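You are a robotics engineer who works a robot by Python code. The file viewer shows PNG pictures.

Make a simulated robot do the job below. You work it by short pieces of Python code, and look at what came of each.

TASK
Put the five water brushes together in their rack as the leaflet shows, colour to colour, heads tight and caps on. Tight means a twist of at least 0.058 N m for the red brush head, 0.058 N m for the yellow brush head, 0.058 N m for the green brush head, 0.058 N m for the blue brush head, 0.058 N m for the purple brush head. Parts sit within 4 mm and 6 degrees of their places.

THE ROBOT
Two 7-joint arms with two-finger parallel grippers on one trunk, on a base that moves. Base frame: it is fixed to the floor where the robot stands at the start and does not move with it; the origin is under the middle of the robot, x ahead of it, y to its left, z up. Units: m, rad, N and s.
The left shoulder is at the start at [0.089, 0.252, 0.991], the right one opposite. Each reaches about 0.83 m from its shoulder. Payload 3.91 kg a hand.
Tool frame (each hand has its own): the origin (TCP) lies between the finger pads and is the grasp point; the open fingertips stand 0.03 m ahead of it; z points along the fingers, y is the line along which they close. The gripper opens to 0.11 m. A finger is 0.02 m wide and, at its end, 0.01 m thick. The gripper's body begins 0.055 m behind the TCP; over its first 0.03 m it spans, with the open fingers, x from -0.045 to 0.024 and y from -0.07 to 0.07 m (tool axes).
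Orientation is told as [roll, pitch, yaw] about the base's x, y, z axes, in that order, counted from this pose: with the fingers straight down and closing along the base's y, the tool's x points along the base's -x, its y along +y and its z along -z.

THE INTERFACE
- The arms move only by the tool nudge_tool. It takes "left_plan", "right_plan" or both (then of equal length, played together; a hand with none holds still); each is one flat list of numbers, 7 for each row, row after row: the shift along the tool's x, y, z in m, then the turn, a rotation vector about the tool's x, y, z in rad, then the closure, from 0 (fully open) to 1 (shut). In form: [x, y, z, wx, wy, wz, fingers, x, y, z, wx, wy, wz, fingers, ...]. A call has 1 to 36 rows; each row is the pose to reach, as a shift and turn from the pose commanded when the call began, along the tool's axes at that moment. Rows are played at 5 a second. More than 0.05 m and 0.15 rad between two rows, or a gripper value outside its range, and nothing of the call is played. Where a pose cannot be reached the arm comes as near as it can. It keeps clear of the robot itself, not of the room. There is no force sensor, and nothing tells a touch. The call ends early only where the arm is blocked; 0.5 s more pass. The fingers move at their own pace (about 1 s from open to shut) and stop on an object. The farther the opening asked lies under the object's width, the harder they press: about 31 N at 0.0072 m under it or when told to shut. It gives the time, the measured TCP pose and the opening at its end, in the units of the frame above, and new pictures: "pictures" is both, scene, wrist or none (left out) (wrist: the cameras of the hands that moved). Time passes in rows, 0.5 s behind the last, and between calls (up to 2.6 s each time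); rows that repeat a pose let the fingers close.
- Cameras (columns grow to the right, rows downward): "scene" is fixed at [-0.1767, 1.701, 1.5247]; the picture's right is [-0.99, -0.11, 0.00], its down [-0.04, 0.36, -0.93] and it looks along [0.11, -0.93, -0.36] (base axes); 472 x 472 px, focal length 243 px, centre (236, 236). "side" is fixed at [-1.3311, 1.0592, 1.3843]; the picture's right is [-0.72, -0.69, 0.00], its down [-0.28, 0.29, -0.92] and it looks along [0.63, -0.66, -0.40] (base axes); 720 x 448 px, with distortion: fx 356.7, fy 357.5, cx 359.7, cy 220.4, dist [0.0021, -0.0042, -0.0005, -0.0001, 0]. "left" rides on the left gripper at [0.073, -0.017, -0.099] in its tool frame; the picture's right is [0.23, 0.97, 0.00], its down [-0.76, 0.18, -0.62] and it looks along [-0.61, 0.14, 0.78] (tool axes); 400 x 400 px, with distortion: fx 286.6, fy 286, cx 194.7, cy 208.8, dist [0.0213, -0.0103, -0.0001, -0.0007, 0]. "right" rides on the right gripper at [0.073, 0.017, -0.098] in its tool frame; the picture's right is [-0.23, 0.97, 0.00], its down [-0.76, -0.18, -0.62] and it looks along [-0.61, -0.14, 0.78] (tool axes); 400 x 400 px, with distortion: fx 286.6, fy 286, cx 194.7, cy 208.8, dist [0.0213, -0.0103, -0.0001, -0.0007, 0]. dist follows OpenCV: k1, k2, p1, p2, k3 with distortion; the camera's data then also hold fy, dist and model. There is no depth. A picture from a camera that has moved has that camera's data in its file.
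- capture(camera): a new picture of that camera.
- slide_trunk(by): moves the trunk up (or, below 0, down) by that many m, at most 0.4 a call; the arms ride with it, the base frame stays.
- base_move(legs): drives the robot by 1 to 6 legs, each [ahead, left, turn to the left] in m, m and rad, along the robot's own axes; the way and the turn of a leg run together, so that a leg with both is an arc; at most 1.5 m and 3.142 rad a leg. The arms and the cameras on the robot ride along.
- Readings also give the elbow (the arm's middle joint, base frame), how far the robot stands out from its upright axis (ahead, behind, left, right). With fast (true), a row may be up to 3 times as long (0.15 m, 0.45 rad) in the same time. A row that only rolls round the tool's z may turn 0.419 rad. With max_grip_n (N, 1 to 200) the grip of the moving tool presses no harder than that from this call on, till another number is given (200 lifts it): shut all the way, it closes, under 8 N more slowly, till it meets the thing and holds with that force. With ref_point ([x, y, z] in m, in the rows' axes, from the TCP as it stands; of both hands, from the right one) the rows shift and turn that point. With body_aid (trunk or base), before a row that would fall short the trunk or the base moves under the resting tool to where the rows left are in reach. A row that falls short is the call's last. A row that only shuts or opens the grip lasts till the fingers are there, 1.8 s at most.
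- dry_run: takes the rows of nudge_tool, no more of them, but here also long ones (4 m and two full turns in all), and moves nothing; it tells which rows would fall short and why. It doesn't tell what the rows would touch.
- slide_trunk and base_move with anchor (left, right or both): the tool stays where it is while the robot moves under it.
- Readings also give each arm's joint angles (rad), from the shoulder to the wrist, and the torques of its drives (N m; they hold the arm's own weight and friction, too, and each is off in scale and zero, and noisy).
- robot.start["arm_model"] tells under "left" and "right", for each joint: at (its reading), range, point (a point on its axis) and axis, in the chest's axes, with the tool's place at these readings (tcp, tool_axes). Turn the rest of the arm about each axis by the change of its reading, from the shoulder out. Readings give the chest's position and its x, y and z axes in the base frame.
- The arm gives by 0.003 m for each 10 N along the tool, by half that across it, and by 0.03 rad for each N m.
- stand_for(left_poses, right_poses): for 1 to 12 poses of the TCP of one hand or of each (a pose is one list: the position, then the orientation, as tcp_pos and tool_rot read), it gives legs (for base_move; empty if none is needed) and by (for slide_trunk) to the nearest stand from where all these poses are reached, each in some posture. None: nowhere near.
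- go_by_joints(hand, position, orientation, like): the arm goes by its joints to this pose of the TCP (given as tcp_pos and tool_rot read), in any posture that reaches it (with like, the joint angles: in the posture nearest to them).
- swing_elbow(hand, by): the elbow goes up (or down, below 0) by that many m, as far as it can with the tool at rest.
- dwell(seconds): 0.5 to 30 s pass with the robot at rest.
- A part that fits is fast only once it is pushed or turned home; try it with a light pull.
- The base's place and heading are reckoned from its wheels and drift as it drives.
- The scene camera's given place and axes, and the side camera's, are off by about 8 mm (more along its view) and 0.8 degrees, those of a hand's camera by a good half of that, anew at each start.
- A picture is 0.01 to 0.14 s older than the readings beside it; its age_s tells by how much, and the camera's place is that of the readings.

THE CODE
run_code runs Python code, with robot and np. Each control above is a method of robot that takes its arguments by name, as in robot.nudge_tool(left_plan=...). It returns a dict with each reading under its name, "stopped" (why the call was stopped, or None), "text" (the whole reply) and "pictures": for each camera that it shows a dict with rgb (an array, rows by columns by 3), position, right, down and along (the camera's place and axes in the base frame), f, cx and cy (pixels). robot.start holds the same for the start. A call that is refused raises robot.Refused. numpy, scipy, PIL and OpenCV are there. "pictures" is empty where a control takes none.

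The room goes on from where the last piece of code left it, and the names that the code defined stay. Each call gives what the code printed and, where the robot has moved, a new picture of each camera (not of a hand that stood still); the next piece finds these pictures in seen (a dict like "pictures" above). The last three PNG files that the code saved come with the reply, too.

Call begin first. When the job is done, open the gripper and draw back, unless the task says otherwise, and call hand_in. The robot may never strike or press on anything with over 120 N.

Request:
begin()

```text
The code runs in /workdir/runs/start0.
t: 0.0
left_tcp_pos: [0.4079, 0.2852, 1.0501]
left_tool_rot: [0.0, 0.0, 0.002]
left_grip_width: 0.1098
left_joint angles: [0.312, 2.272, 0.81, 1.963, -0.817, 1.621, -2.328]
left_joint torques: [9.49, 7.39, 5.4, -3.95, -0.08, 0.06, 0.05]
left_elbow: [0.1815, 0.4937, 1.2022]
right_tcp_pos: [0.4857, -0.1164, 1.1504]
right_tool_rot: [0.0, 0.001, 0.0]
right_grip_width: 0.1102
right_joint angles: [2.883, 0.372, -1.499, 1.309, -0.995, 2.011, -2.049]
right_joint torques: [15.55, -1.89, 7.01, -3.48, -0.08, 0.12, 0.11]
right_elbow: [0.3361, -0.3459, 1.1956]
trunk travel left (down, up): [-0.25, 0.264]
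robot x, y, heading: [0.0031, -0.0028, 0.004]
stands out: [0.535, 0.321, 0.572, 0.415]
chest position: [0.0739, -0.0001, 1.0019]
chest axes: [[0.8068, 0.0, -0.5908], [0.0, 1.0, 0.0], [0.5908, 0.0, 0.8068]]
at 0 s; pictures: scene, right, left, side
```

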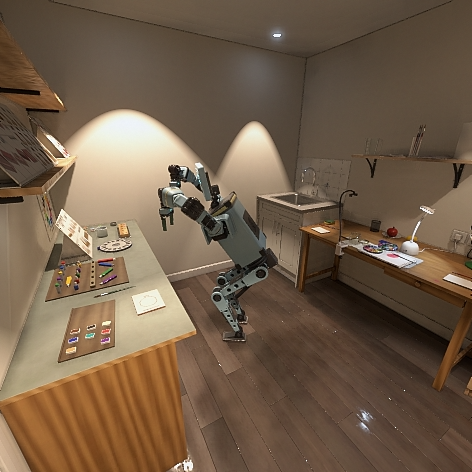

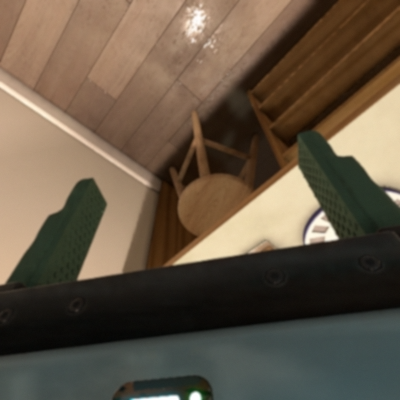

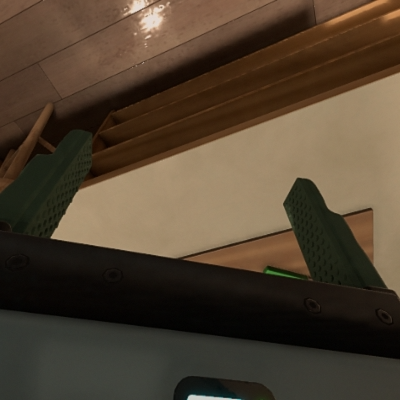

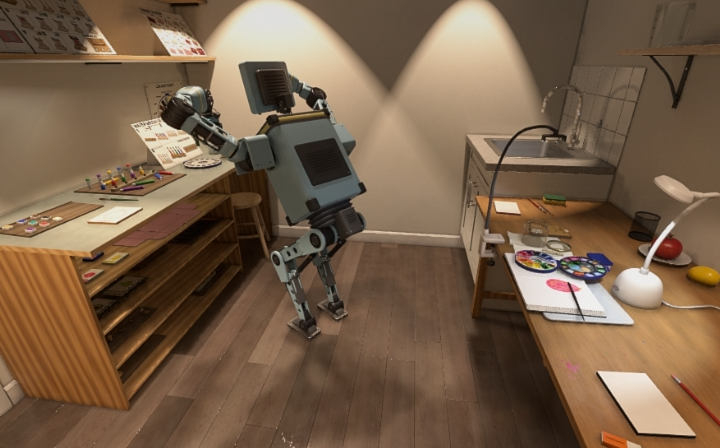

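```python
from PIL import Image
import cv2, json
print(robot.start.keys())
for k,v in robot.start.items():
    if k not in('pictures','text'): print(k,v)
P=robot.start['pictures']
for k,v in P.items():
    print(k,{a:b for a,b in v.items() if a!='rgb'})
def up(img,box,s,name):
    x0,y0,x1,y1=box
    im=Image.fromarray(img[y0:y1,x0:x1]).resize((int((x1-x0)*s),int((y1-y0)*s)),Image.LANCZOS); im.save(name)
up(P['scene']['rgb'],(20,190,200,370),5,'a.png')
up(P['side']['rgb'],(0,100,260,260),4,'b.png')
```

```text
dict_keys(['stopped', 'text', 't', 'left_tcp_pos', 'left_tool_rot', 'left_grip_width', 'left_joint angles', 'left_joint torques', 'left_elbow', 'right_tcp_pos', 'right_tool_rot', 'right_grip_width', 'right_joint angles', 'right_joint torques', 'right_elbow', 'trunk travel left (down, up)', 'robot x, y, heading', 'stands out', 'chest position', 'chest axes', 'pictures', 'arm_model'])
stopped None
t 0.0
left_tcp_pos [0.4079, 0.2852, 1.0501]
left_tool_rot [0.0, 0.0, 0.002]
left_grip_width 0.1098
left_joint angles [0.312, 2.272, 0.81, 1.963, -0.817, 1.621, -2.328]
left_joint torques [9.49, 7.39, 5.4, -3.95, -0.08, 0.06, 0.05]
left_elbow [0.1815, 0.4937, 1.2022]
right_tcp_pos [0.4857, -0.1164, 1.1504]
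right_tool_rot [0.0, 0.001, 0.0]
right_grip_width 0.1102
right_joint angles [2.883, 0.372, -1.499, 1.309, -0.995, 2.011, -2.049]
right_joint torques [15.55, -1.89, 7.01, -3.48, -0.08, 0.12, 0.11]
right_elbow [0.3361, -0.3459, 1.1956]
trunk travel left (down, up) [-0.25, 0.264]
robot x, y, heading [0.0031, -0.0028, 0.004]
stands out [0.535, 0.321, 0.572, 0.415]
chest position [0.0739, -0.0001, 1.0019]
chest axes [[0.8068, 0.0, -0.5908], [0.0, 1.0, 0.0], [0.5908, 0.0, 0.8068]]
arm_model {'left': {'at': [0.31294, 2.27155, 0.81036, 1.96367, -0.81664, 1.62211, -2.32897], 'range': [[-1.15192, 2.96706], [-0.40143, 2.56563], [-2.56563, 2.56563], [0.03491, 2.51327], [-2.86234, 2.86234], [-2.00713, 2.00713], [-3.00197, 3.00197]], 'point': [[0.02, 0.182, 0.0], [0.02, 0.252, 0.0], [0.0002, 0.3283, 0.0613], [-0.0315, 0.4923, 0.2264], [0.0201, 0.437, 0.2959], [0.1296, 0.2857, 0.3894], [0.1622, 0.2857, 0.3451]], 'axis': [[0.0, -1.0, 0.0], [0.9514, 0.0, 0.3078], [0.1985, -0.7643, -0.6135], [0.8515, 0.4444, -0.2782], [-0.5243, 0.7243, -0.4478], [0.5848, 0.6885, 0.429], [-0.5913, -0.0003, 0.8065]], 'slides': [False, False, False, False, False, False, False], 'tcp': [0.242, 0.2857, 0.2362], 'tool_axes': [[-0.8065, -0.0012, -0.5913], [-0.0011, 1.0, -0.0005], [0.5913, 0.0003, -0.8065]]}, 'right': {'at': [2.88381, 0.37193, -1.49994, 1.30865, -0.99501, 2.00992, -2.04849], 'range': [[-1.15192, 2.96706], [-0.40143, 2.56563], [-2.56563, 2.56563], [0.03491, 2.51327], [-2.86234, 2.86234], [-2.00713, 2.00713], [-3.00197, 3.00197]], 'point': [[0.02, -0.182, 0.0], [0.02, -0.252, 0.0], [0.0437, -0.2883, 0.0899], [0.0998, -0.3451, 0.3108], [0.1148, -0.2839, 0.392], [0.1325, -0.1161, 0.5152], [0.165, -0.1161, 0.4708]], 'axis': [[0.0, -1.0, 0.0], [0.9669, 0.0, -0.255], [0.2375, -0.3635, 0.9008], [-0.9711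, -0.066, 0.2295], [0.0847, 0.8033, 0.5895], [-0.716, 0.4605, -0.5247], [0.5912, 0.0002, -0.8065]], 'slides': [False, False, False, False, False, False, False], 'tcp': [0.2448, -0.116, 0.3619], 'tool_axes': [[-0.8065, 0.0008, -0.5912], [0.0005, 1.0, 0.0007], [0.5912, 0.0002, -0.8065]]}}
scene {'position': array([-0.1767,  1.701 ,  1.5247]), 'right': array([-0.9936, -0.1133,  0.    ]), 'down': array([-0.0412,  0.361 , -0.9316]), 'along': array([ 0.1055, -0.9256, -0.3634]), 'f': 242.7, 'cx': 236.0, 'cy': 236.0, 'age_s': 0.016}
right {'position': array([ 0.4114, -0.0984,  1.2484]), 'right': array([2.283e-01, 9.736e-01, 9.000e-04]), 'down': array([ 0.7614, -0.1791,  0.6231]), 'along': array([ 0.6067, -0.1416, -0.7821]), 'f': 286.6, 'cx': 194.7, 'cy': 208.8, 'fy': 286.0, 'dist': array([ 0.0213, -0.0103, -0.0001, -0.0007,  0.    ]), 'model': 'radial', 'age_s': 0.027}
left {'position': array([0.3356, 0.2673, 1.1476]), 'right': array([-0.2289,  0.9735,  0.0011]), 'down': array([0.7607, 0.1782, 0.6242]), 'along': array([ 0.6074,  0.1437, -0.7812]), 'f': 286.6, 'cx': 194.7, 'cy': 208.8, 'fy': 286.0, 'dist': array([ 0.0213, -0.0103, -0.0001, -0.0007,  0.    ]), 'model': 'radial', 'age_s': 0.038}
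side {'position': array([-1.3311,  1.0592,  1.3843]), 'right': array([-0.721 , -0.6929,  0.    ]), 'down': array([-0.2786,  0.2899, -0.9156]), 'along': array([ 0.6345, -0.6602, -0.4021]), 'f': 356.7, 'cx': 359.7, 'cy': 220.4, 'fy': 357.5, 'dist': array([ 0.0021, -0.0042, -0.0005, -0.0001,  0.    ]), 'model': 'radial', 'age_s': 0.024}
at 0 s; pictures: a.png, b.png
```

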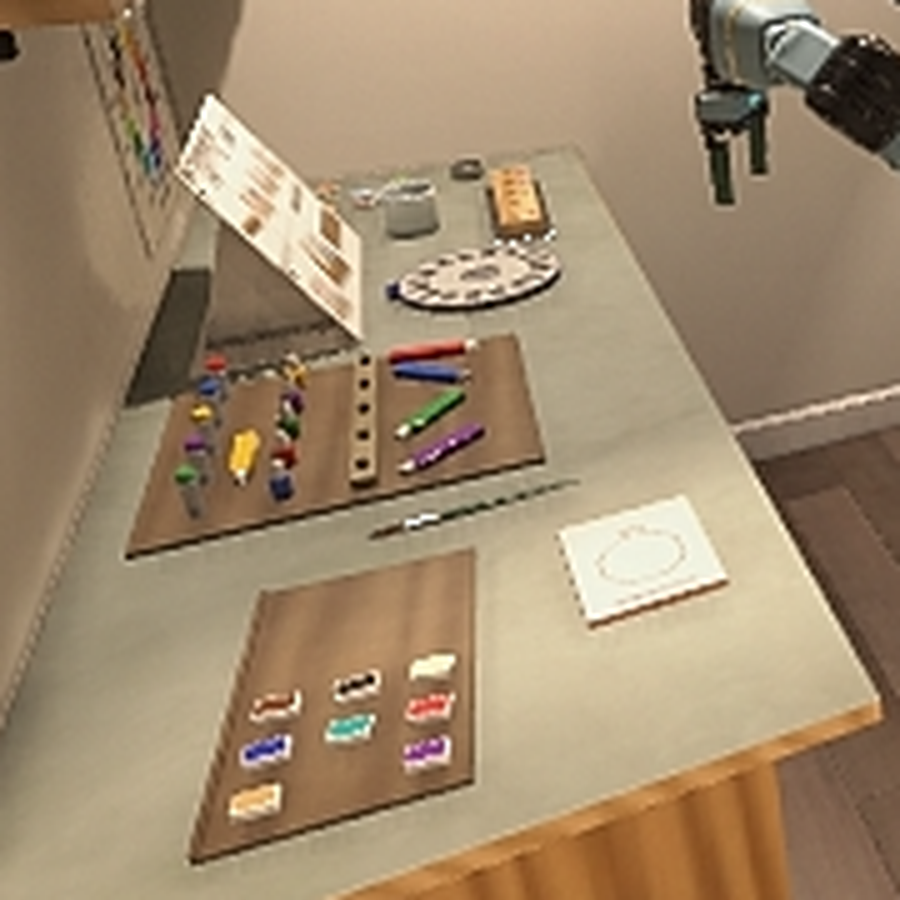

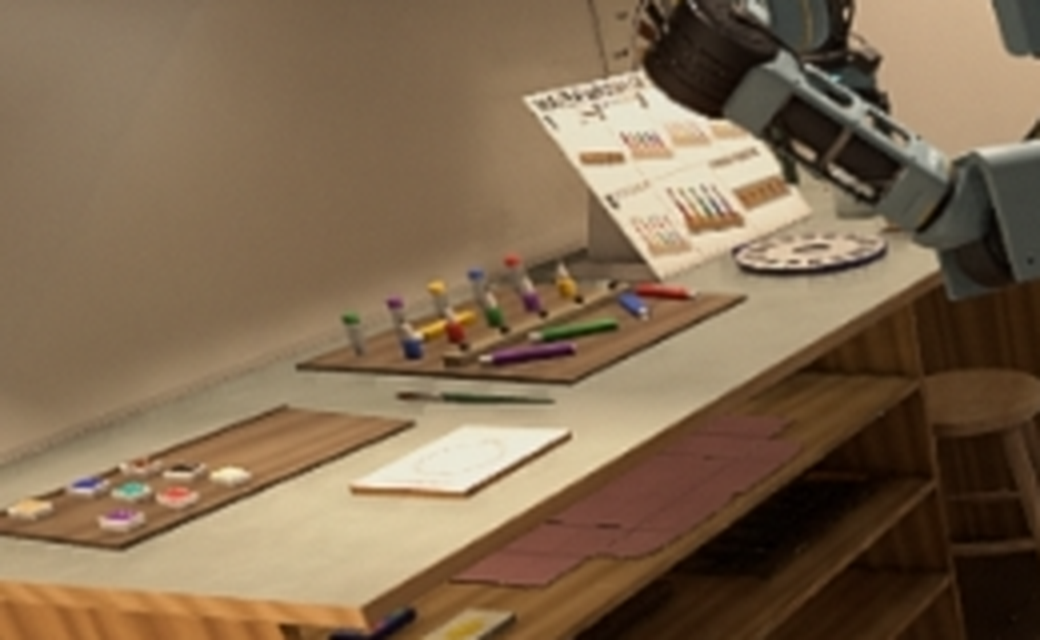

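```python
from scipy.spatial.transform import Rotation as Rot
def ray(c,u,v):
    K=np.array([[c['f'],0,c['cx']],[0,c.get('fy',c['f']),c['cy']],[0,0,1.]])
    d=np.array(c.get('dist',np.zeros(5)),float)
    n=cv2.undistortPoints(np.array([[[u,v]]],float),K,d)[0,0]
    r=n[0]*np.array(c['right'])+n[1]*np.array(c['down'])+np.array(c['along'])
    return np.array(c['position'],float),r/np.linalg.norm(r)
def proj(c,p):
    p=np.atleast_2d(np.array(p,float))-np.array(c['position'])
    q=np.stack([p@c['right'],p@c['down'],p@c['along']],1)
    K=np.array([[c['f'],0,c['cx']],[0,c.get('fy',c['f']),c['cy']],[0,0,1.]])
    d=np.array(c.get('dist',np.zeros(5)),float)
    return cv2.projectPoints(q,np.zeros(3),np.zeros(3),K,d)[0][:,0].squeeze()
def tri(obs):
    A=np.zeros((3,3));b=np.zeros(3);L=[]
    for c,u,v in obs:
        o,r=ray(c,u,v);M=np.eye(3)-np.outer(r,r);A+=M;b+=M@o;L.append((o,M))
    p=np.linalg.solve(A,b)
    return p,[round(float(np.linalg.norm(M@(p-o))),4) for o,M in L]
def onz(c,u,v,z):
    o,r=ray(c,u,v);return o+r*(z-o[2])/r[2]
np.set_printoptions(precision=4,suppress=True,linewidth=160)
sc=P['scene'];sd=P['side']
for n,a,b in [('mat far-left',(125,555),(297,367)),('mat near-left',(545,462),(573,382)),('mat near right',(517,335),(747,297)),('counter corner',(880,700),(362,608)),('leaflet bl',(360,340),(660,280)),('leaflet tl',(178,168),(524,96)),('green cap',(187,472),(351,318)),('red cap',(216,362),(512,260))]:
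    print(n,tri([(sc,20+a[0]/5,190+a[1]/5),(sd,b[0]/4,100+b[1]/4)]))
```

```text
mat far-left (array([0.855 , 0.8305, 0.8022]), [0.001, 0.001])
mat near-left (array([0.5448, 0.6137, 0.799 ]), [0.0036, 0.0036])
mat near right (array([0.743 , 0.3248, 0.803 ]), [0.0038, 0.0038])
counter corner (array([0.0801, 0.9235, 0.7923]), [0.0012, 0.0012])
leaflet bl (array([0.9351, 0.3731, 0.8042]), [0.0002, 0.0002])
leaflet tl (array([1.0415, 0.4632, 1.0697]), [0.0004, 0.0004])
green cap (array([0.8301, 0.7653, 0.8563]), [0.0011, 0.0011])
red cap (array([0.9846, 0.5436, 0.8575]), [0.0004, 0.0004])
at 0 s; pictures: none, as the robot has not moved
```

```python
th=0.60
n=np.array([np.cos(th),np.sin(th),0]);t=np.array([-np.sin(th),np.cos(th),0]);ez=np.array([0,0,1.])
def W(a,b,z): return a*n+b*t+z*ez
def pose(a,b,z,r=0,p=0,y=0): return list(W(a,b,z))+[r,p,y+th]
L=[pose(0.83,0.15,0.82),pose(1.13,0.15,0.84),pose(1.13,-0.1,0.84),pose(0.97,0.0,0.98),pose(0.83,-0.1,0.82)]
R_=[pose(0.83,0.15,0.82),pose(1.13,0.15,0.84),pose(1.13,-0.1,0.84),pose(0.97,0.0,0.98),pose(0.83,-0.1,0.82)]
r=robot.stand_for(left_poses=L);print(r['text'])
r=robot.stand_for(right_poses=R_);print(r['text'])
r=robot.stand_for(left_poses=L,right_poses=R_);print(r['text'])
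for nm,a,b in [('shelf near corner',None,None)]: pass
up(P['scene']['rgb'],(0,100,300,400),3,'a.png')
up(P['side']['rgb'],(100,0,400,360),3,'b.png')
```

```text
legs: [[0.3, 0.15, 0.0], [0.0, 0.0, -0.262]]
by: 0.0
legs: [[0.225, 0.3, 0.0], [0.0, 0.0, 1.571]]
by: 0.1
legs: None
by: None
at 0 s; pictures: scene, side, a.png, b.png
```

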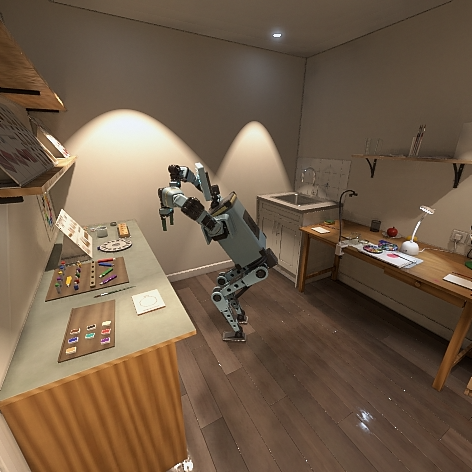

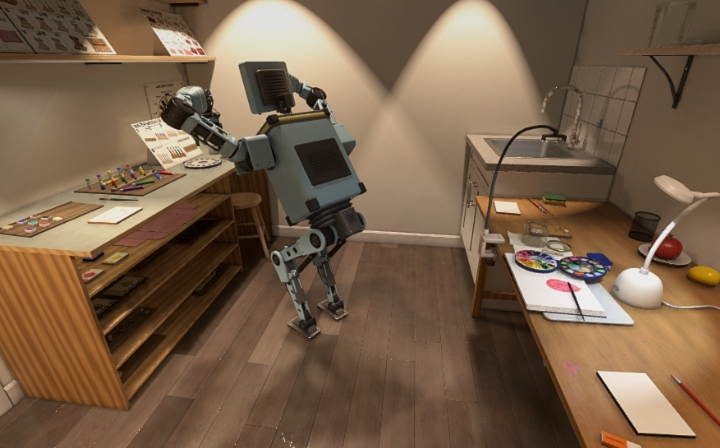

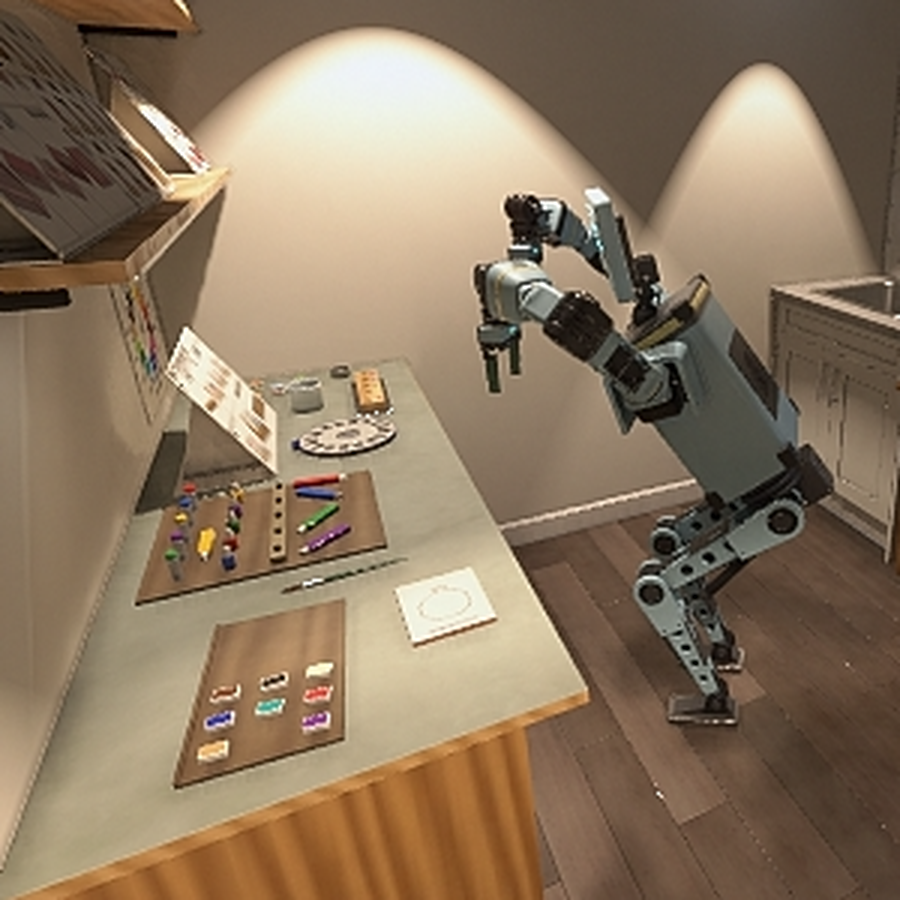

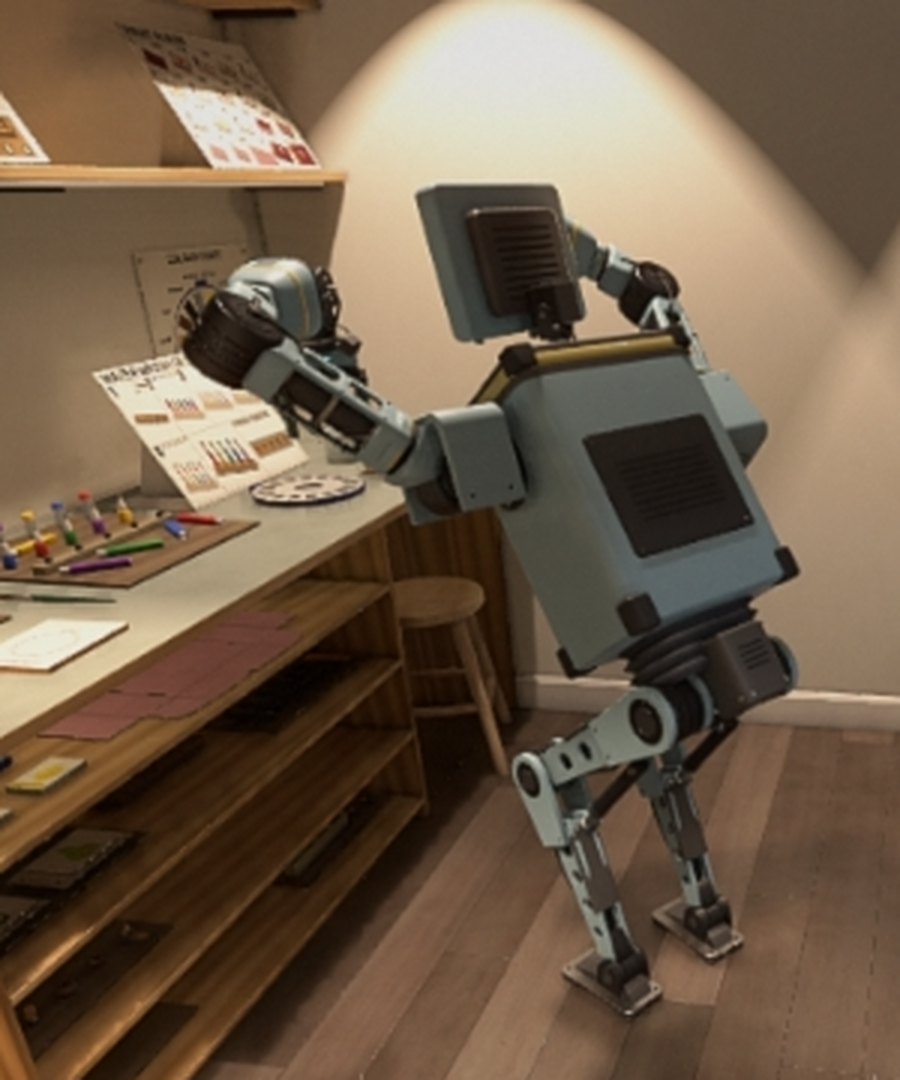

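```python
R0=np.diag([-1.,1,-1])
S={}
def upd(r):
    for k,v in r.items():
        if k not in ('pictures','text'): S[k]=v
    return r
upd(robot.start)
def Rm(rpy): return Rot.from_euler('xyz',rpy).as_matrix()@R0
def rpy(R): return Rot.from_matrix(R@R0).as_euler('xyz')
def cur(h): return np.array(S[h+'_tcp_pos']),Rm(S[h+'_tool_rot'])
r=upd(robot.base_move(legs=[[0,0,0.596],[0.22,0,0]]))
print(r['text'])
```

```text
t: 3.7
left_tcp_pos: [0.3732, 0.5786, 1.0504]
left_tool_rot: [0.001, -0.001, 0.569]
left_grip_width: 0.1098
left_joint angles: [0.312, 2.272, 0.81, 1.963, -0.817, 1.621, -2.328]
left_joint torques: [9.55, 7.5, 5.24, -3.93, -0.04, 0.13, 0.04]
left_elbow: [0.0707, 0.6308, 1.2035]
right_tcp_pos: [0.6542, 0.2816, 1.1513]
right_tool_rot: [-0.001, -0.001, 0.57]
right_grip_width: 0.1102
right_joint angles: [2.883, 0.372, -1.499, 1.309, -0.995, 2.011, -2.049]
right_joint torques: [15.51, -1.5, 7.11, -3.83, -0.05, 0.21, 0.08]
right_elbow: [0.6556, 0.0095, 1.1957]
trunk travel left (down, up): [-0.25, 0.264]
robot x, y, heading: [0.1826, 0.1183, 0.566]
stands out: [0.535, 0.321, 0.572, 0.415]
chest position: [0.2449, 0.1569, 1.0034]
chest axes: [[0.6793, 0.4348, -0.5912], [-0.5391, 0.8422, 0.0], [0.4979, 0.3187, 0.8065]]
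at 4 s; pictures: scene, right, left, side
```

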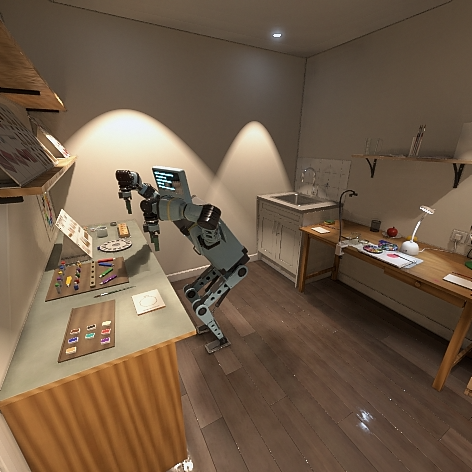

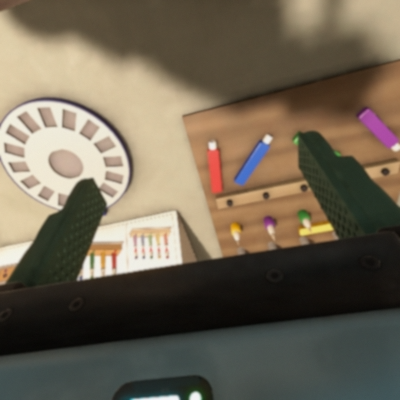

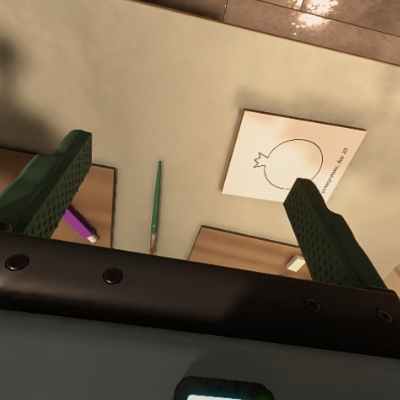

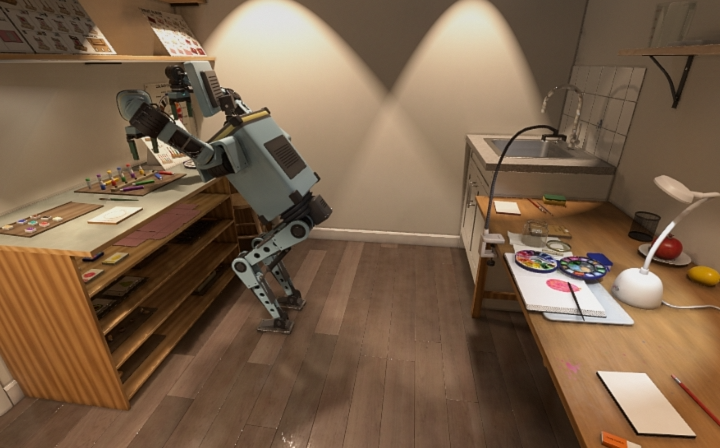

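```python
GR={'left':0.0,'right':0.0}
def RC(r=0,p=0,y=0):
    # orientation in counter frame
    return Rot.from_euler('z',th).as_matrix()@Rm([r,p,y])
def C(p): p=np.asarray(p);return np.stack([p@n,p@t,p[...,2]],-1)
def mkrows(h,wps,g=None,step=0.03,astep=0.12,start=None,hold=0):
    p0,Rr0=cur(h) if start is None else start
    g=GR[h] if g is None else g
    rows=[];pa,Ra=p0,Rr0
    for wp in wps:
        pb,Rb=wp[0],wp[1]
        if Rb is None: Rb=Ra
        pb=np.array(pb,float)
        st=wp[2] if len(wp)>2 else step
        rv=Rot.from_matrix(Ra.T@Rb).as_rotvec()
        k=max(1,int(np.ceil(max(np.linalg.norm(pb-pa)/st,np.linalg.norm(rv)/astep)-1e-6)))
        for i in range(1,k+1):
            p=pa+(pb-pa)*i/k;R=Ra@Rot.from_rotvec(rv*i/k).as_matrix()
            rows.append(list(Rr0.T@(p-p0))+list(Rot.from_matrix(Rr0.T@R).as_rotvec())+[g])
        pa,Ra=pb,Rb
    for i in range(hold): rows.append(rows[-1])
    return rows
def play(h,rows,**kw):
    r=upd(robot.nudge_tool(**{h+'_plan':[float(x) for row in rows for x in row]},**kw))
    GR[h]=rows[-1][6]
    if r['stopped']: print('STOPPED',r['stopped'])
    return r
def go(h,p,R=None,g=None,step=0.03,astep=0.12,hold=0,**kw):
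    for it in range(4):
        rows=mkrows(h,[(p,R)],g,step,astep,hold=hold)
        r=play(h,rows[:36],**kw)
        if len(rows)<=36 or r['stopped']: break
    return r
def dry(h,wps):
    rows=mkrows(h,wps,step=0.1,astep=0.4)
    r=robot.dry_run(**{h+'_plan':[float(x) for row in rows for x in row]});return r['text']
def st(h):
    p,R=cur(h)
    print(h,'C',C(p),'rpy',np.round(rpy(Rot.from_euler('z',-th).as_matrix()@R),3),'w',S[h+'_grip_width'],'q',S[h+'_joint angles'],'elb',C(S[h+'_elbow']))
def cap(h):
    r=robot.capture(camera=h);return r['pictures'][h]
def show(c,name,box=None,s=2.5,flip=True):
    img=c['rgb']
    if box is None: box=(0,0,img.shape[1],img.shape[0])
    x0,y0,x1,y1=box
    im=Image.fromarray(img[y0:y1,x0:x1]).resize((int((x1-x0)*s),int((y1-y0)*s)),Image.BICUBIC)
    if flip: im=im.rotate(180)
    im.save(name)
st('left');st('right')
print(dry('right',[(W(0.74,-0.40,1.08),RC(0,-0.75,0))]))
```

```text
left C [0.6347 0.2668 1.0504] rpy [ 0.001 -0.001 -0.031] w 0.1098 q [0.312, 2.272, 0.81, 1.963, -0.817, 1.621, -2.328] elb [0.4145 0.4807 1.2035]
right C [ 0.6989 -0.137   1.1513] rpy [-0.001 -0.001 -0.03 ] w 0.1102 q [2.883, 0.372, -1.499, 1.309, -0.995, 2.011, -2.049] elb [ 0.5465 -0.3623  1.1957]
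every row is in reach
at 4 s; pictures: scene, side
```

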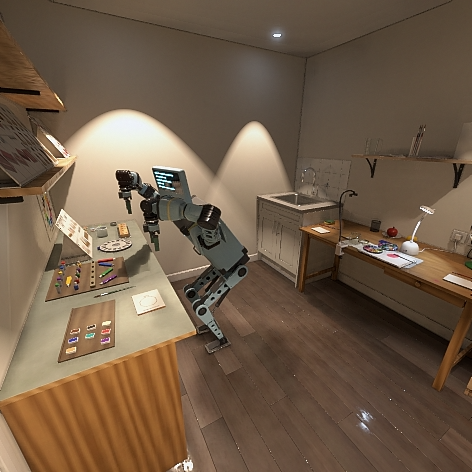

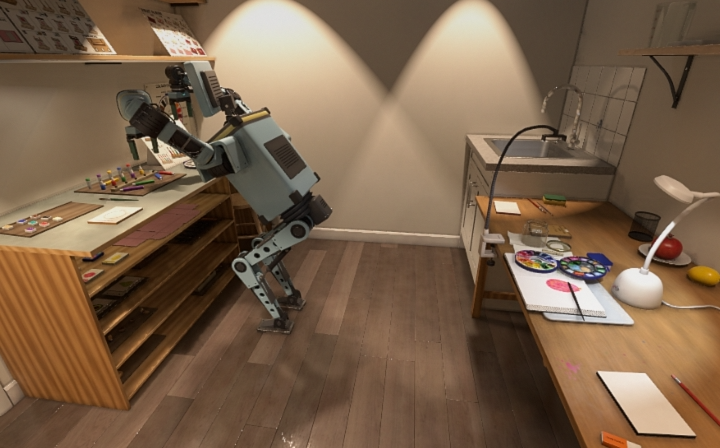

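```python
r=go('right',W(0.82,-0.38,1.06),RC(0,-0.65,0));st('right')
c=cap('right');show(c,'a.png')
```

```text
right C [ 0.8213 -0.3792  1.0599] rpy [ 0.001 -0.649 -0.004] w 0.1102 q [2.639, 1.012, -1.494, 1.662, -1.681, 1.464, -2.513] elb [ 0.4735 -0.5338  1.0757]
at 6 s; pictures: scene, right, side, a.png
```

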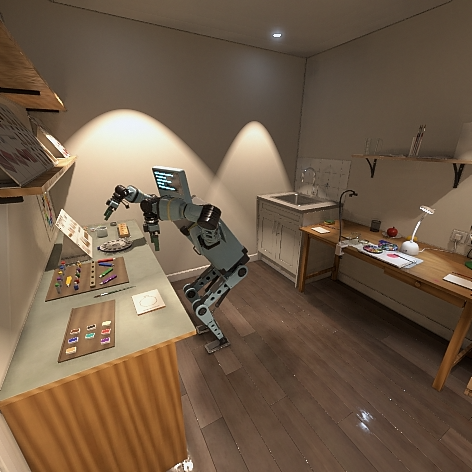

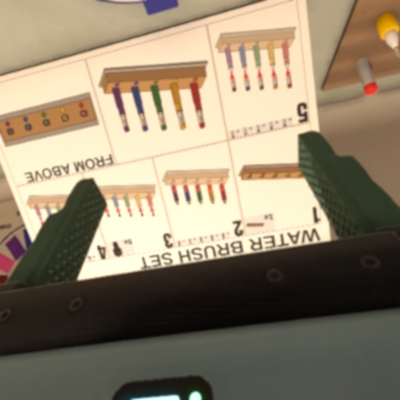

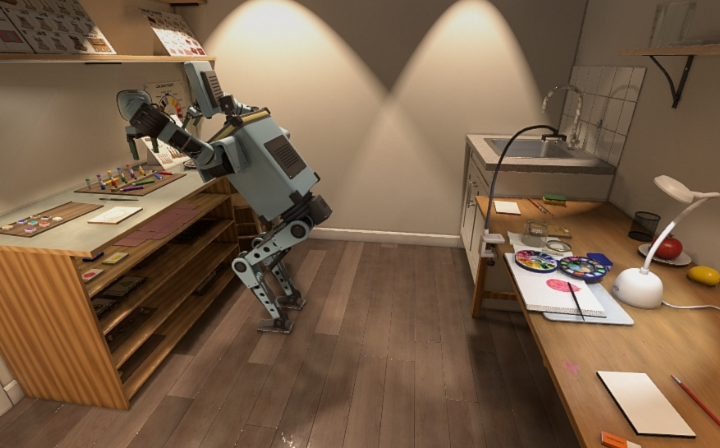

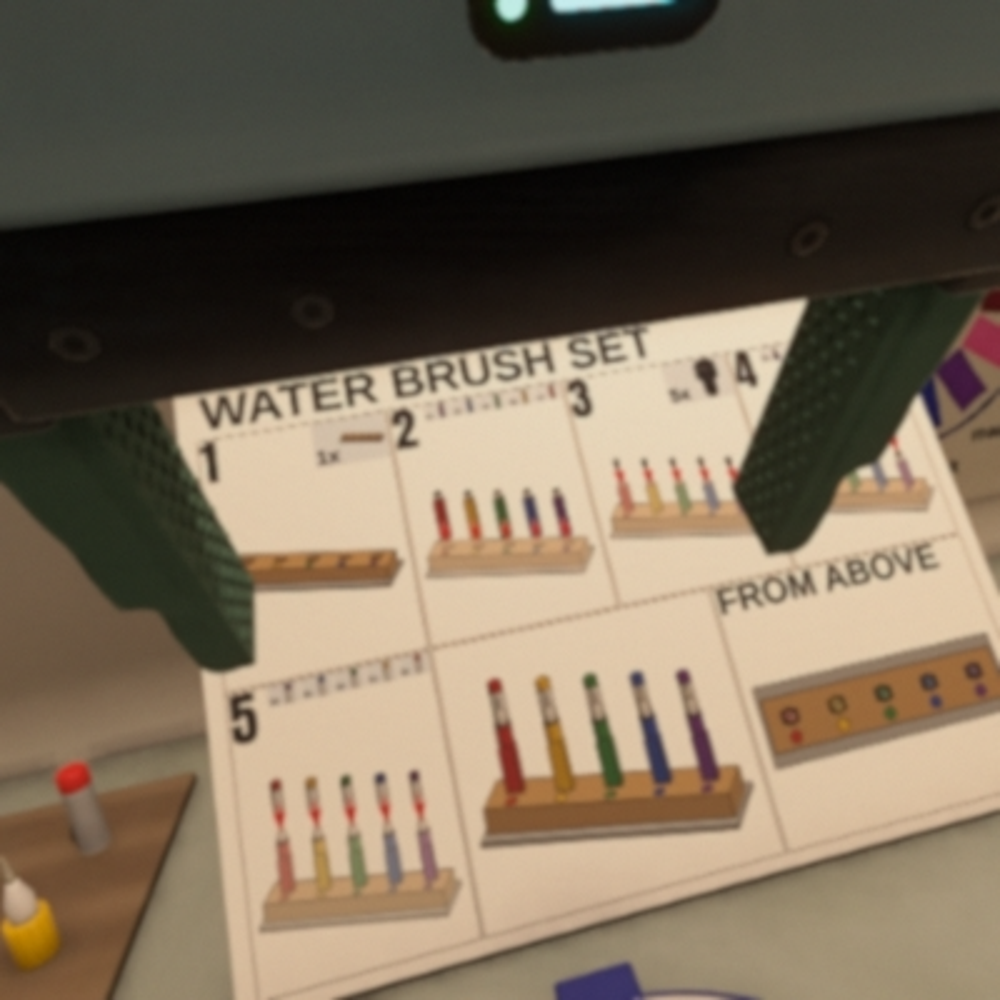

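```python
cL0=c
def fl(u,v,s=2.5,box=(0,0,400,400)): return box[2]-u/s-0.5, box[3]-v/s-0.5
A0=W(0.982,-0.22,0.804);A1=W(1.12,-0.22,1.07)
nn=np.cross(A1-A0,t);nn/=np.linalg.norm(nn);print(C(nn))
def onpl(c,u,v,p0,nn):
    o,r=ray(c,u,v);return o+r*((p0-o)@nn)/(r@nn)
for nm,uv in [('tl',(175,400)),('p2',(500,490)),('p3',(680,460)),('p4',(860,440)),('p5',(340,800)),('final',(610,760)),('above',(880,700)),('bl',(235,1000))]:
    print(nm,C(onpl(c,*fl(*uv),A0,nn)))
CAMT={}
for h in ('left','right'):
    cc=robot.start['pictures'][h];p=np.array(robot.start[h+'_tcp_pos']);R=Rm(robot.start[h+'_tool_rot'])
    CAMT[h]=(R.T@(cc['position']-p),R.T@np.stack([cc['right'],cc['down'],cc['along']],1))
    print(CAMT[h])
def lookpose(h,target,R,dist,uv=(200,130)):
    cp,cR=CAMT[h]
    d=np.array([(uv[0]-194.7)/286.6,(uv[1]-208.8)/286,1]);d/=np.linalg.norm(d)
    return np.array(target)-R@(cp+cR@d*dist)
```

```text
[-0.8877 -0.      0.4605]
tl [ 1.1147 -0.2476  1.0598]
p2 [ 1.0772 -0.4097  0.9875]
p3 [ 1.0762 -0.5139  0.9857]
p4 [ 1.0726 -0.6232  0.9786]
p5 [ 1.0145 -0.3019  0.8667]
final [ 1.009  -0.4357  0.8561]
above [ 1.0078 -0.586   0.8536]
bl [ 0.9817 -0.2444  0.8033]
(array([ 0.0723, -0.0178, -0.0975]), array([[ 0.227 , -0.7611, -0.6077],
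       [ 0.974 ,  0.1767,  0.1425],
       [-0.0011, -0.6242,  0.7812]]))
(array([ 0.0744,  0.018 , -0.0979]), array([[-0.2283, -0.7608, -0.6075],
       [ 0.9736, -0.1791, -0.1416],
       [-0.0011, -0.6239,  0.7815]]))
at 6 s; pictures: none, as the robot has not moved
```

```python
def tipdist(p,R): return min(((p+R@np.array([0,s*0.065,0.03]))-A0)@nn for s in(-1,1))
ims=[]
for tt,nm in [(-0.45,'a.png'),(-0.58,'b.png')]:
    R=RC(0,-0.7,0);p=lookpose('right',W(1.083,tt,1.0),R,0.22,(200,140))
    print(C(p),tipdist(p,R),dry('right',[(p,R)]))
    if tipdist(p,R)>0.05:
        go('right',p,R);st('right');c=cap('right');show(c,nm,(0,0,400,290),3);ims.append(c)
```

```text
[ 1.0045 -0.4508  1.0663] 0.0730979213183669 right hand would fall short: row 2 (row 2: joint 7 at its end (1 is at the shoulder); short by 0.04 m and 0.017 rad; the last pose is in reach with the trunk moved by 0.05 m; with body_aid the robot looks for a place from which the rows are in reach)
right C [ 0.9664 -0.4373  1.0638] rpy [ 0.005 -0.694  0.001] w 0.1102 q [2.599, 0.646, -1.606, 0.798, -1.567, 1.244, -3.014] elb [ 0.557  -0.4445  1.094 ]
[ 1.0045 -0.5808  1.0663] 0.073097921318367 right hand would fall short: row 1, 2 (row 1: joint 7 at its end (1 is at the shoulder); short by 0.073 m and 0.0 rad; no clear posture reaches the last pose from here; it does with the base 0.071 m ahead and -0.071 to the left and the trunk moved by 0.15; with body_aid the robot looks for a place from which the rows are in reach)
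right C [ 0.9661 -0.439   1.0617] rpy [ 0.003 -0.694 -0.007] w 0.1102 q [2.597, 0.649, -1.609, 0.803, -1.573, 1.243, -3.005] elb [ 0.5576 -0.4456  1.0953]
at 8 s; pictures: scene, right, side, a.png, b.png
```

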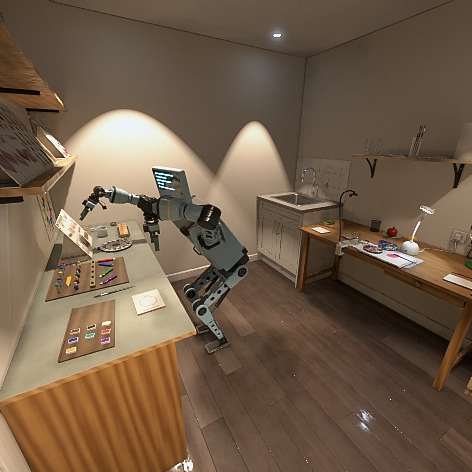

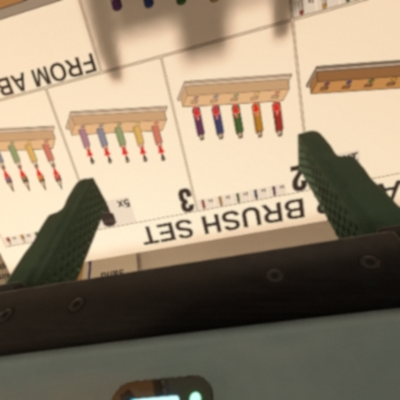

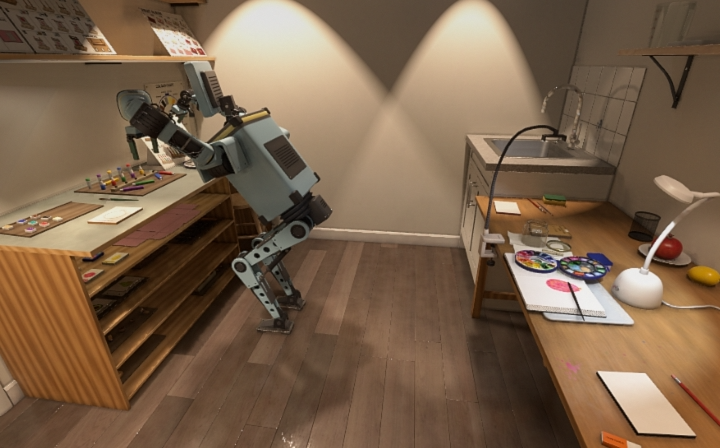

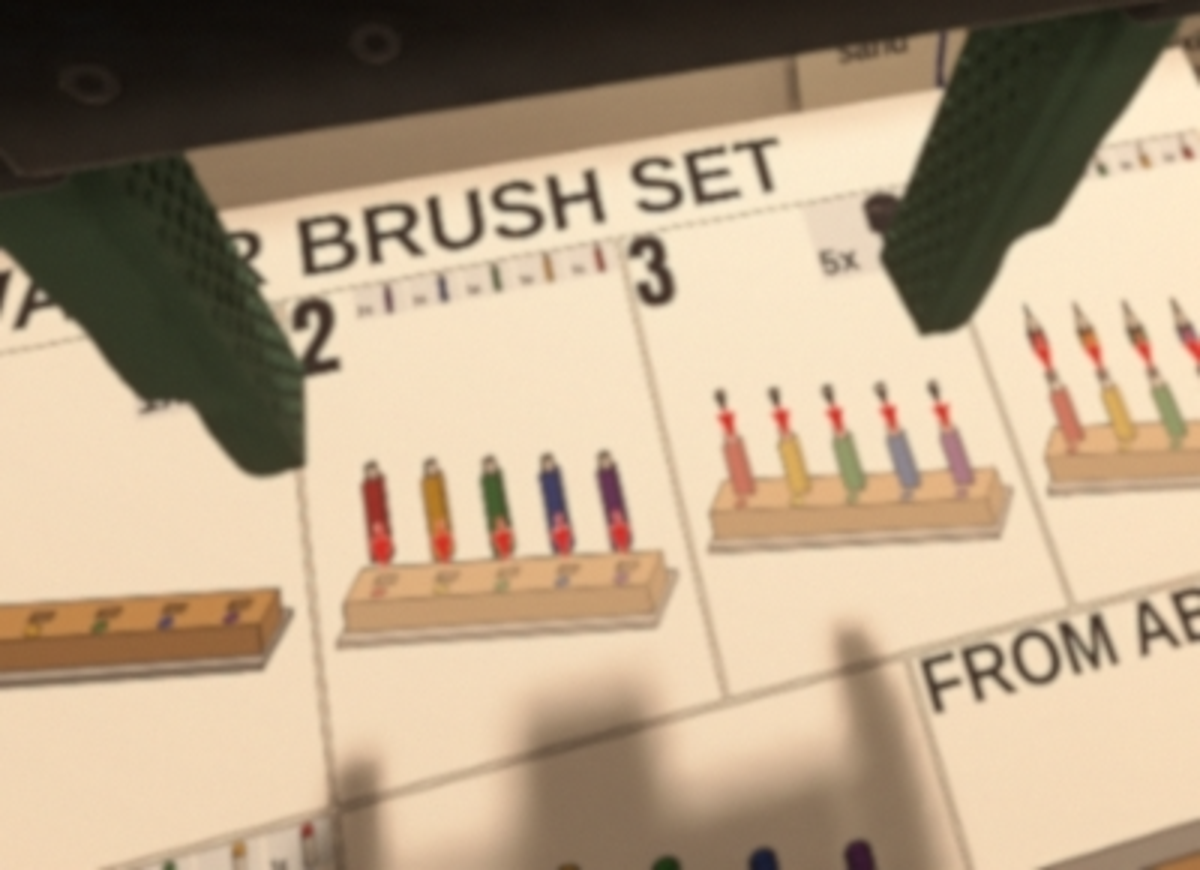

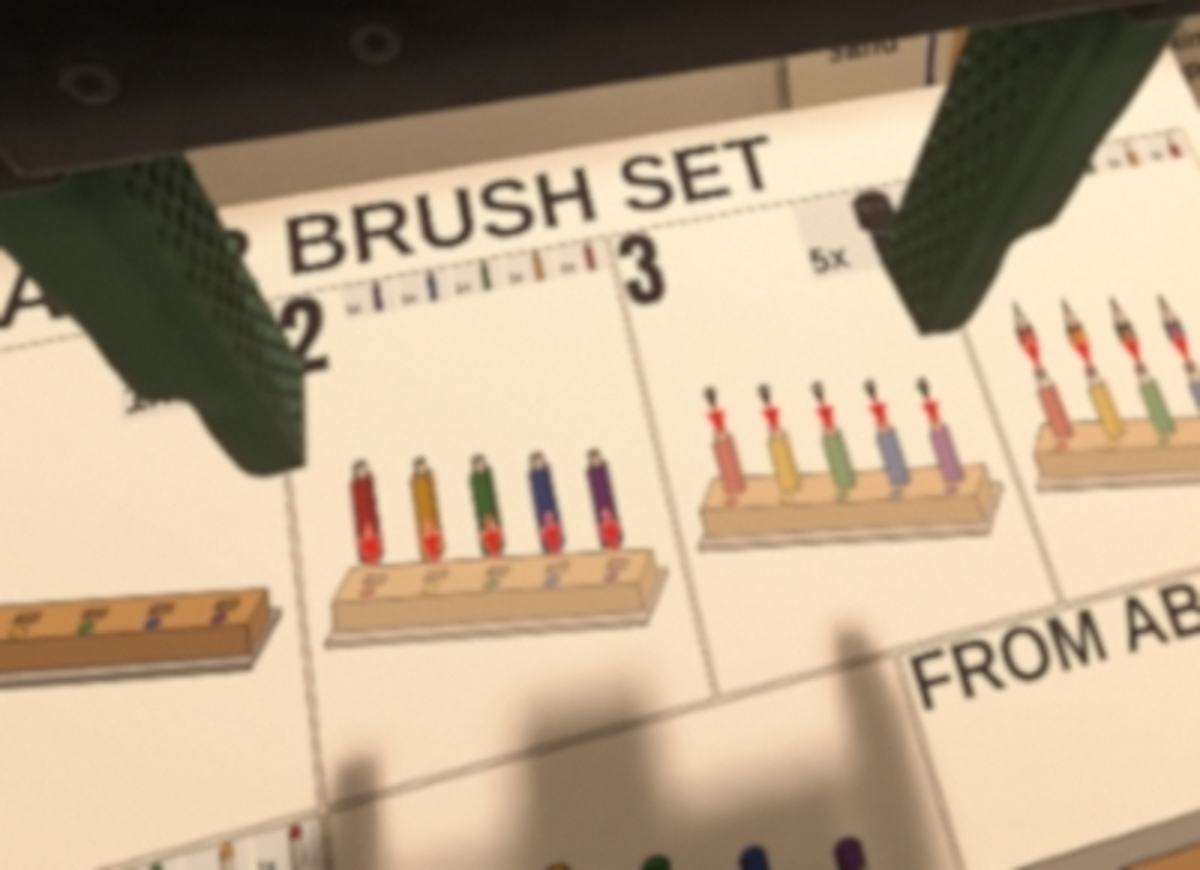

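```python
def play(h,rows,**kw):
    r=upd(robot.nudge_tool(**{h+'_plan':[float(x) for row in rows for x in row]},**kw))
    GR[h]=rows[-1][6]
    extra=[l for l in r['text'].split('\n') if l.split(':')[0] not in r or l.startswith('stopped')]
    if r['stopped'] or extra: print('!!',r['stopped'],extra)
    return r
r=go('right',W(0.72,-0.36,1.06),RC(0,-0.2,0));st('right')
print(r['text'])
R=RC(0,0,0);p=W(0.82,0.04,1.06)
print(dry('left',[(p,R)]))
go('left',p,R);st('left');c=cap('left');show(c,'a.png',(0,0,400,290),3);cM0=c
```

```text
right C [ 0.7201 -0.3607  1.0626] rpy [-0.003 -0.201  0.001] w 0.1102 q [2.793, 0.99, -1.571, 1.682, -1.311, 1.862, -2.44] elb [ 0.4656 -0.5287  1.1051]
t: 10.4
left_tcp_pos: [0.3729, 0.5786, 1.0498]
left_tool_rot: [0.001, -0.001, 0.569]
left_grip_width: 0.1098
left_joint angles: [0.316, 2.272, 0.808, 1.963, -0.815, 1.621, -2.33]
left_joint torques: [9.73, 7.25, 5.6, -4.03, -0.06, 0.12, 0.08]
left_elbow: [0.0707, 0.6308, 1.2035]
right_tcp_pos: [0.798, 0.1089, 1.0626]
right_tool_rot: [-0.003, -0.201, 0.601]
right_grip_width: 0.1102
right_joint angles: [2.793, 0.99, -1.571, 1.682, -1.311, 1.862, -2.44]
right_joint torques: [13.11, -7.61, 8.44, -2.7, -0.11, 0.07, 0.06]
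right_elbow: [0.6828, -0.1734, 1.1051]
right joints allow a turn about the tool's z of: [5.411, -0.524]
trunk travel left (down, up): [-0.25, 0.264]
robot x, y, heading: [0.183, 0.1185, 0.566]
stands out: [0.546, 0.321, 0.572, 0.581]
chest position: [0.2464, 0.1574, 1.0024]
chest axes: [[0.6792, 0.4348, -0.5913], [-0.5392, 0.8422, 0.0001], [0.4981, 0.3187, 0.8064]]
left hand would fall short: row 2, 3 (row 2: joint 2 at its end (1 is at the shoulder); short by 0.043 m and 0.0 rad; another posture of the arm reaches the last pose; with body_aid the robot looks for a place from which the rows are in reach)
left C [0.7327 0.1473 1.0557] rpy [-0.001 -0.005 -0.014] w 0.1098 q [-0.372, 2.559, 1.538, 1.567, -1.091, 1.84, -2.08] elb [0.5702 0.3933 1.1509]
at 12 s; pictures: scene, right, left, side, a.png
```

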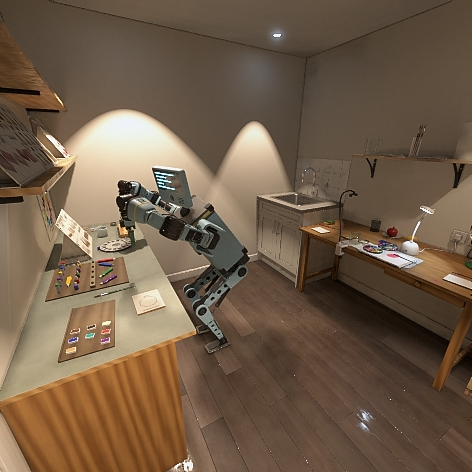

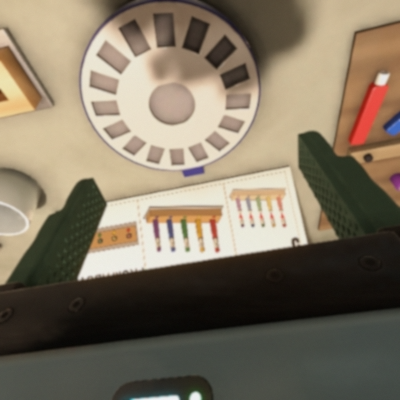

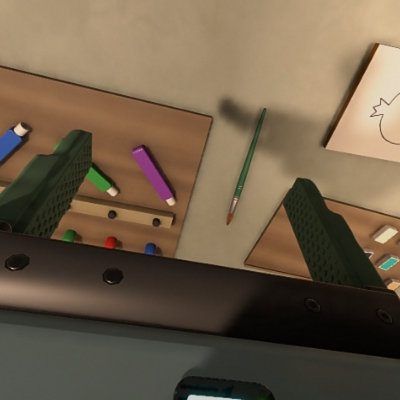

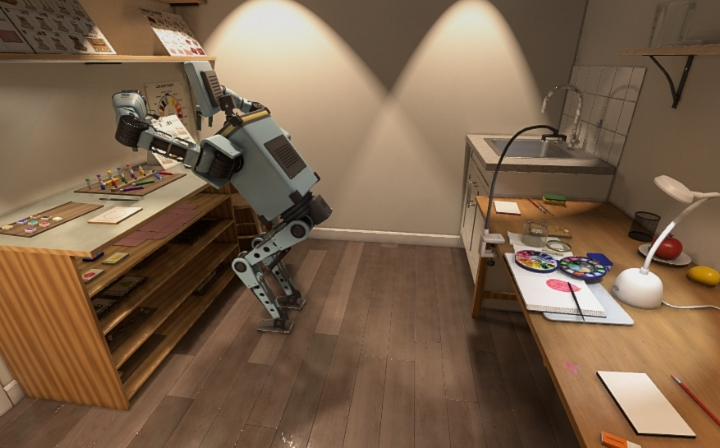

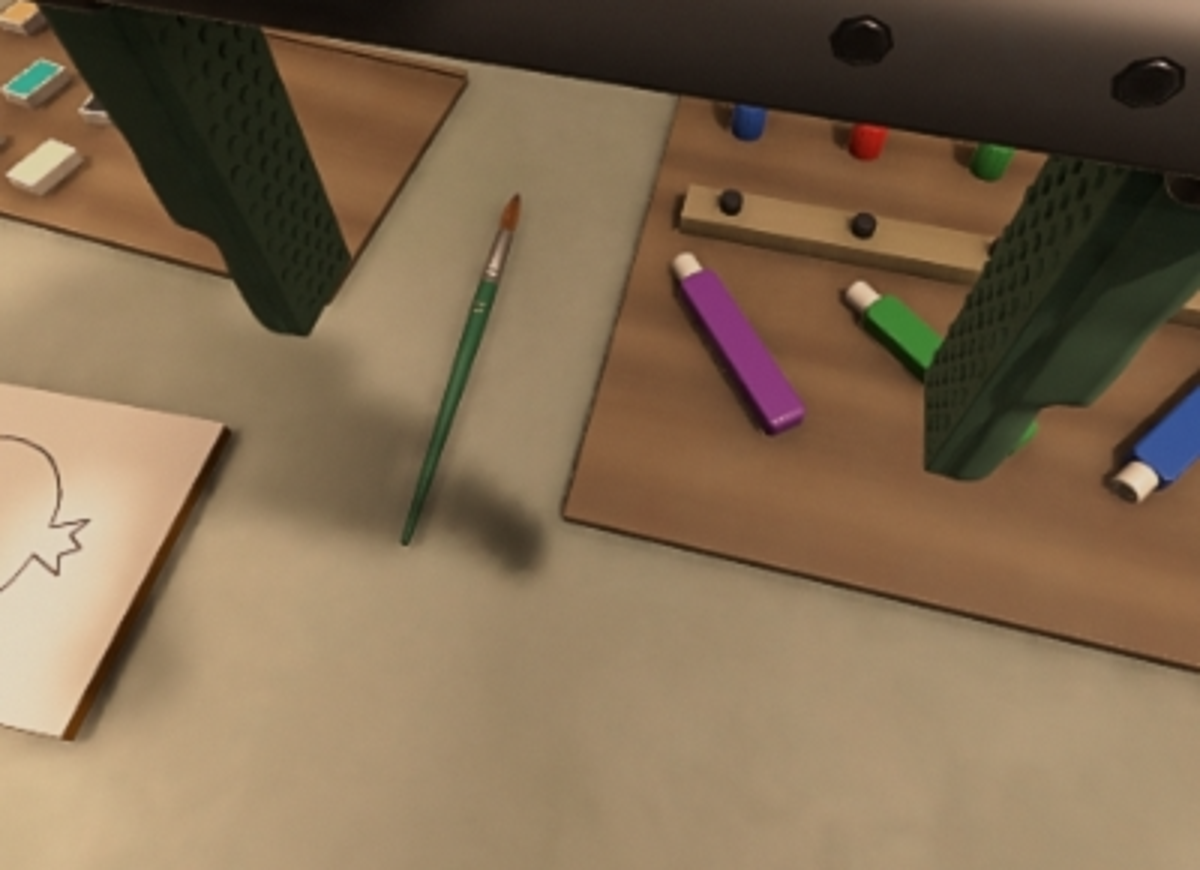

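```python
import time
AM=robot.start['arm_model']
def fk_chest(h,q,full=False):
    m=AM[h];R=np.eye(3);p=np.zeros(3);pts=[];axs=[]
    for i in range(7):
        a=np.array(m['axis'][i]);a=a/np.linalg.norm(a);o=np.array(m['point'][i])
        pts.append(R@o+p);axs.append(R@a)
        Ri=Rot.from_rotvec(a*(q[i]-m['at'][i])).as_matrix()
        p=R@(o-Ri@o)+p;R=R@Ri
    tp=R@np.array(m['tcp'])+p;TR=R@np.array(m['tool_axes']).T
    return (tp,TR,np.array(pts),np.array(axs)) if full else (tp,TR)
def chest(): return np.array(S['chest position']),np.array(S['chest axes']).T
def fk(h,q,ch=None):
    cp,cR=chest() if ch is None else ch
    p,R=fk_chest(h,q);return cp+cR@p,cR@R
for h in ('left','right'):
    p,R=fk(h,S[h+'_joint angles']);print(p-cur(h)[0],Rot.from_matrix(R.T@cur(h)[1]).as_rotvec())
R=RC(0,0,0);p=W(0.63,-0.60,1.03)
print(dry('right',[(p,R)]))
go('right',p,R);st('right');c=cap('right');show(c,'a.png',(0,0,400,290),3);cR0=c
```

```text
[-0.0016  0.001  -0.0008] [-0.0003 -0.      0.0017]
[-0.0006 -0.0002 -0.0014] [-0.0015 -0.0011 -0.0015]
right hand would fall short: row 2, 3 (row 2: joint 1, 6 at its end (1 is at the shoulder); short by 0.005 m and 0.0 rad; another posture of the arm reaches the last pose; with body_aid the robot looks for a place from which the rows are in reach)
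right C [ 0.662  -0.5128  1.0407] rpy [ 0.    -0.08   0.005] w 0.1102 q [2.922, 1.272, -1.731, 1.595, -1.361, 2.014, -2.82] elb [ 0.3852 -0.5768  1.0722]
at 14 s; pictures: scene, right, side, a.png
```

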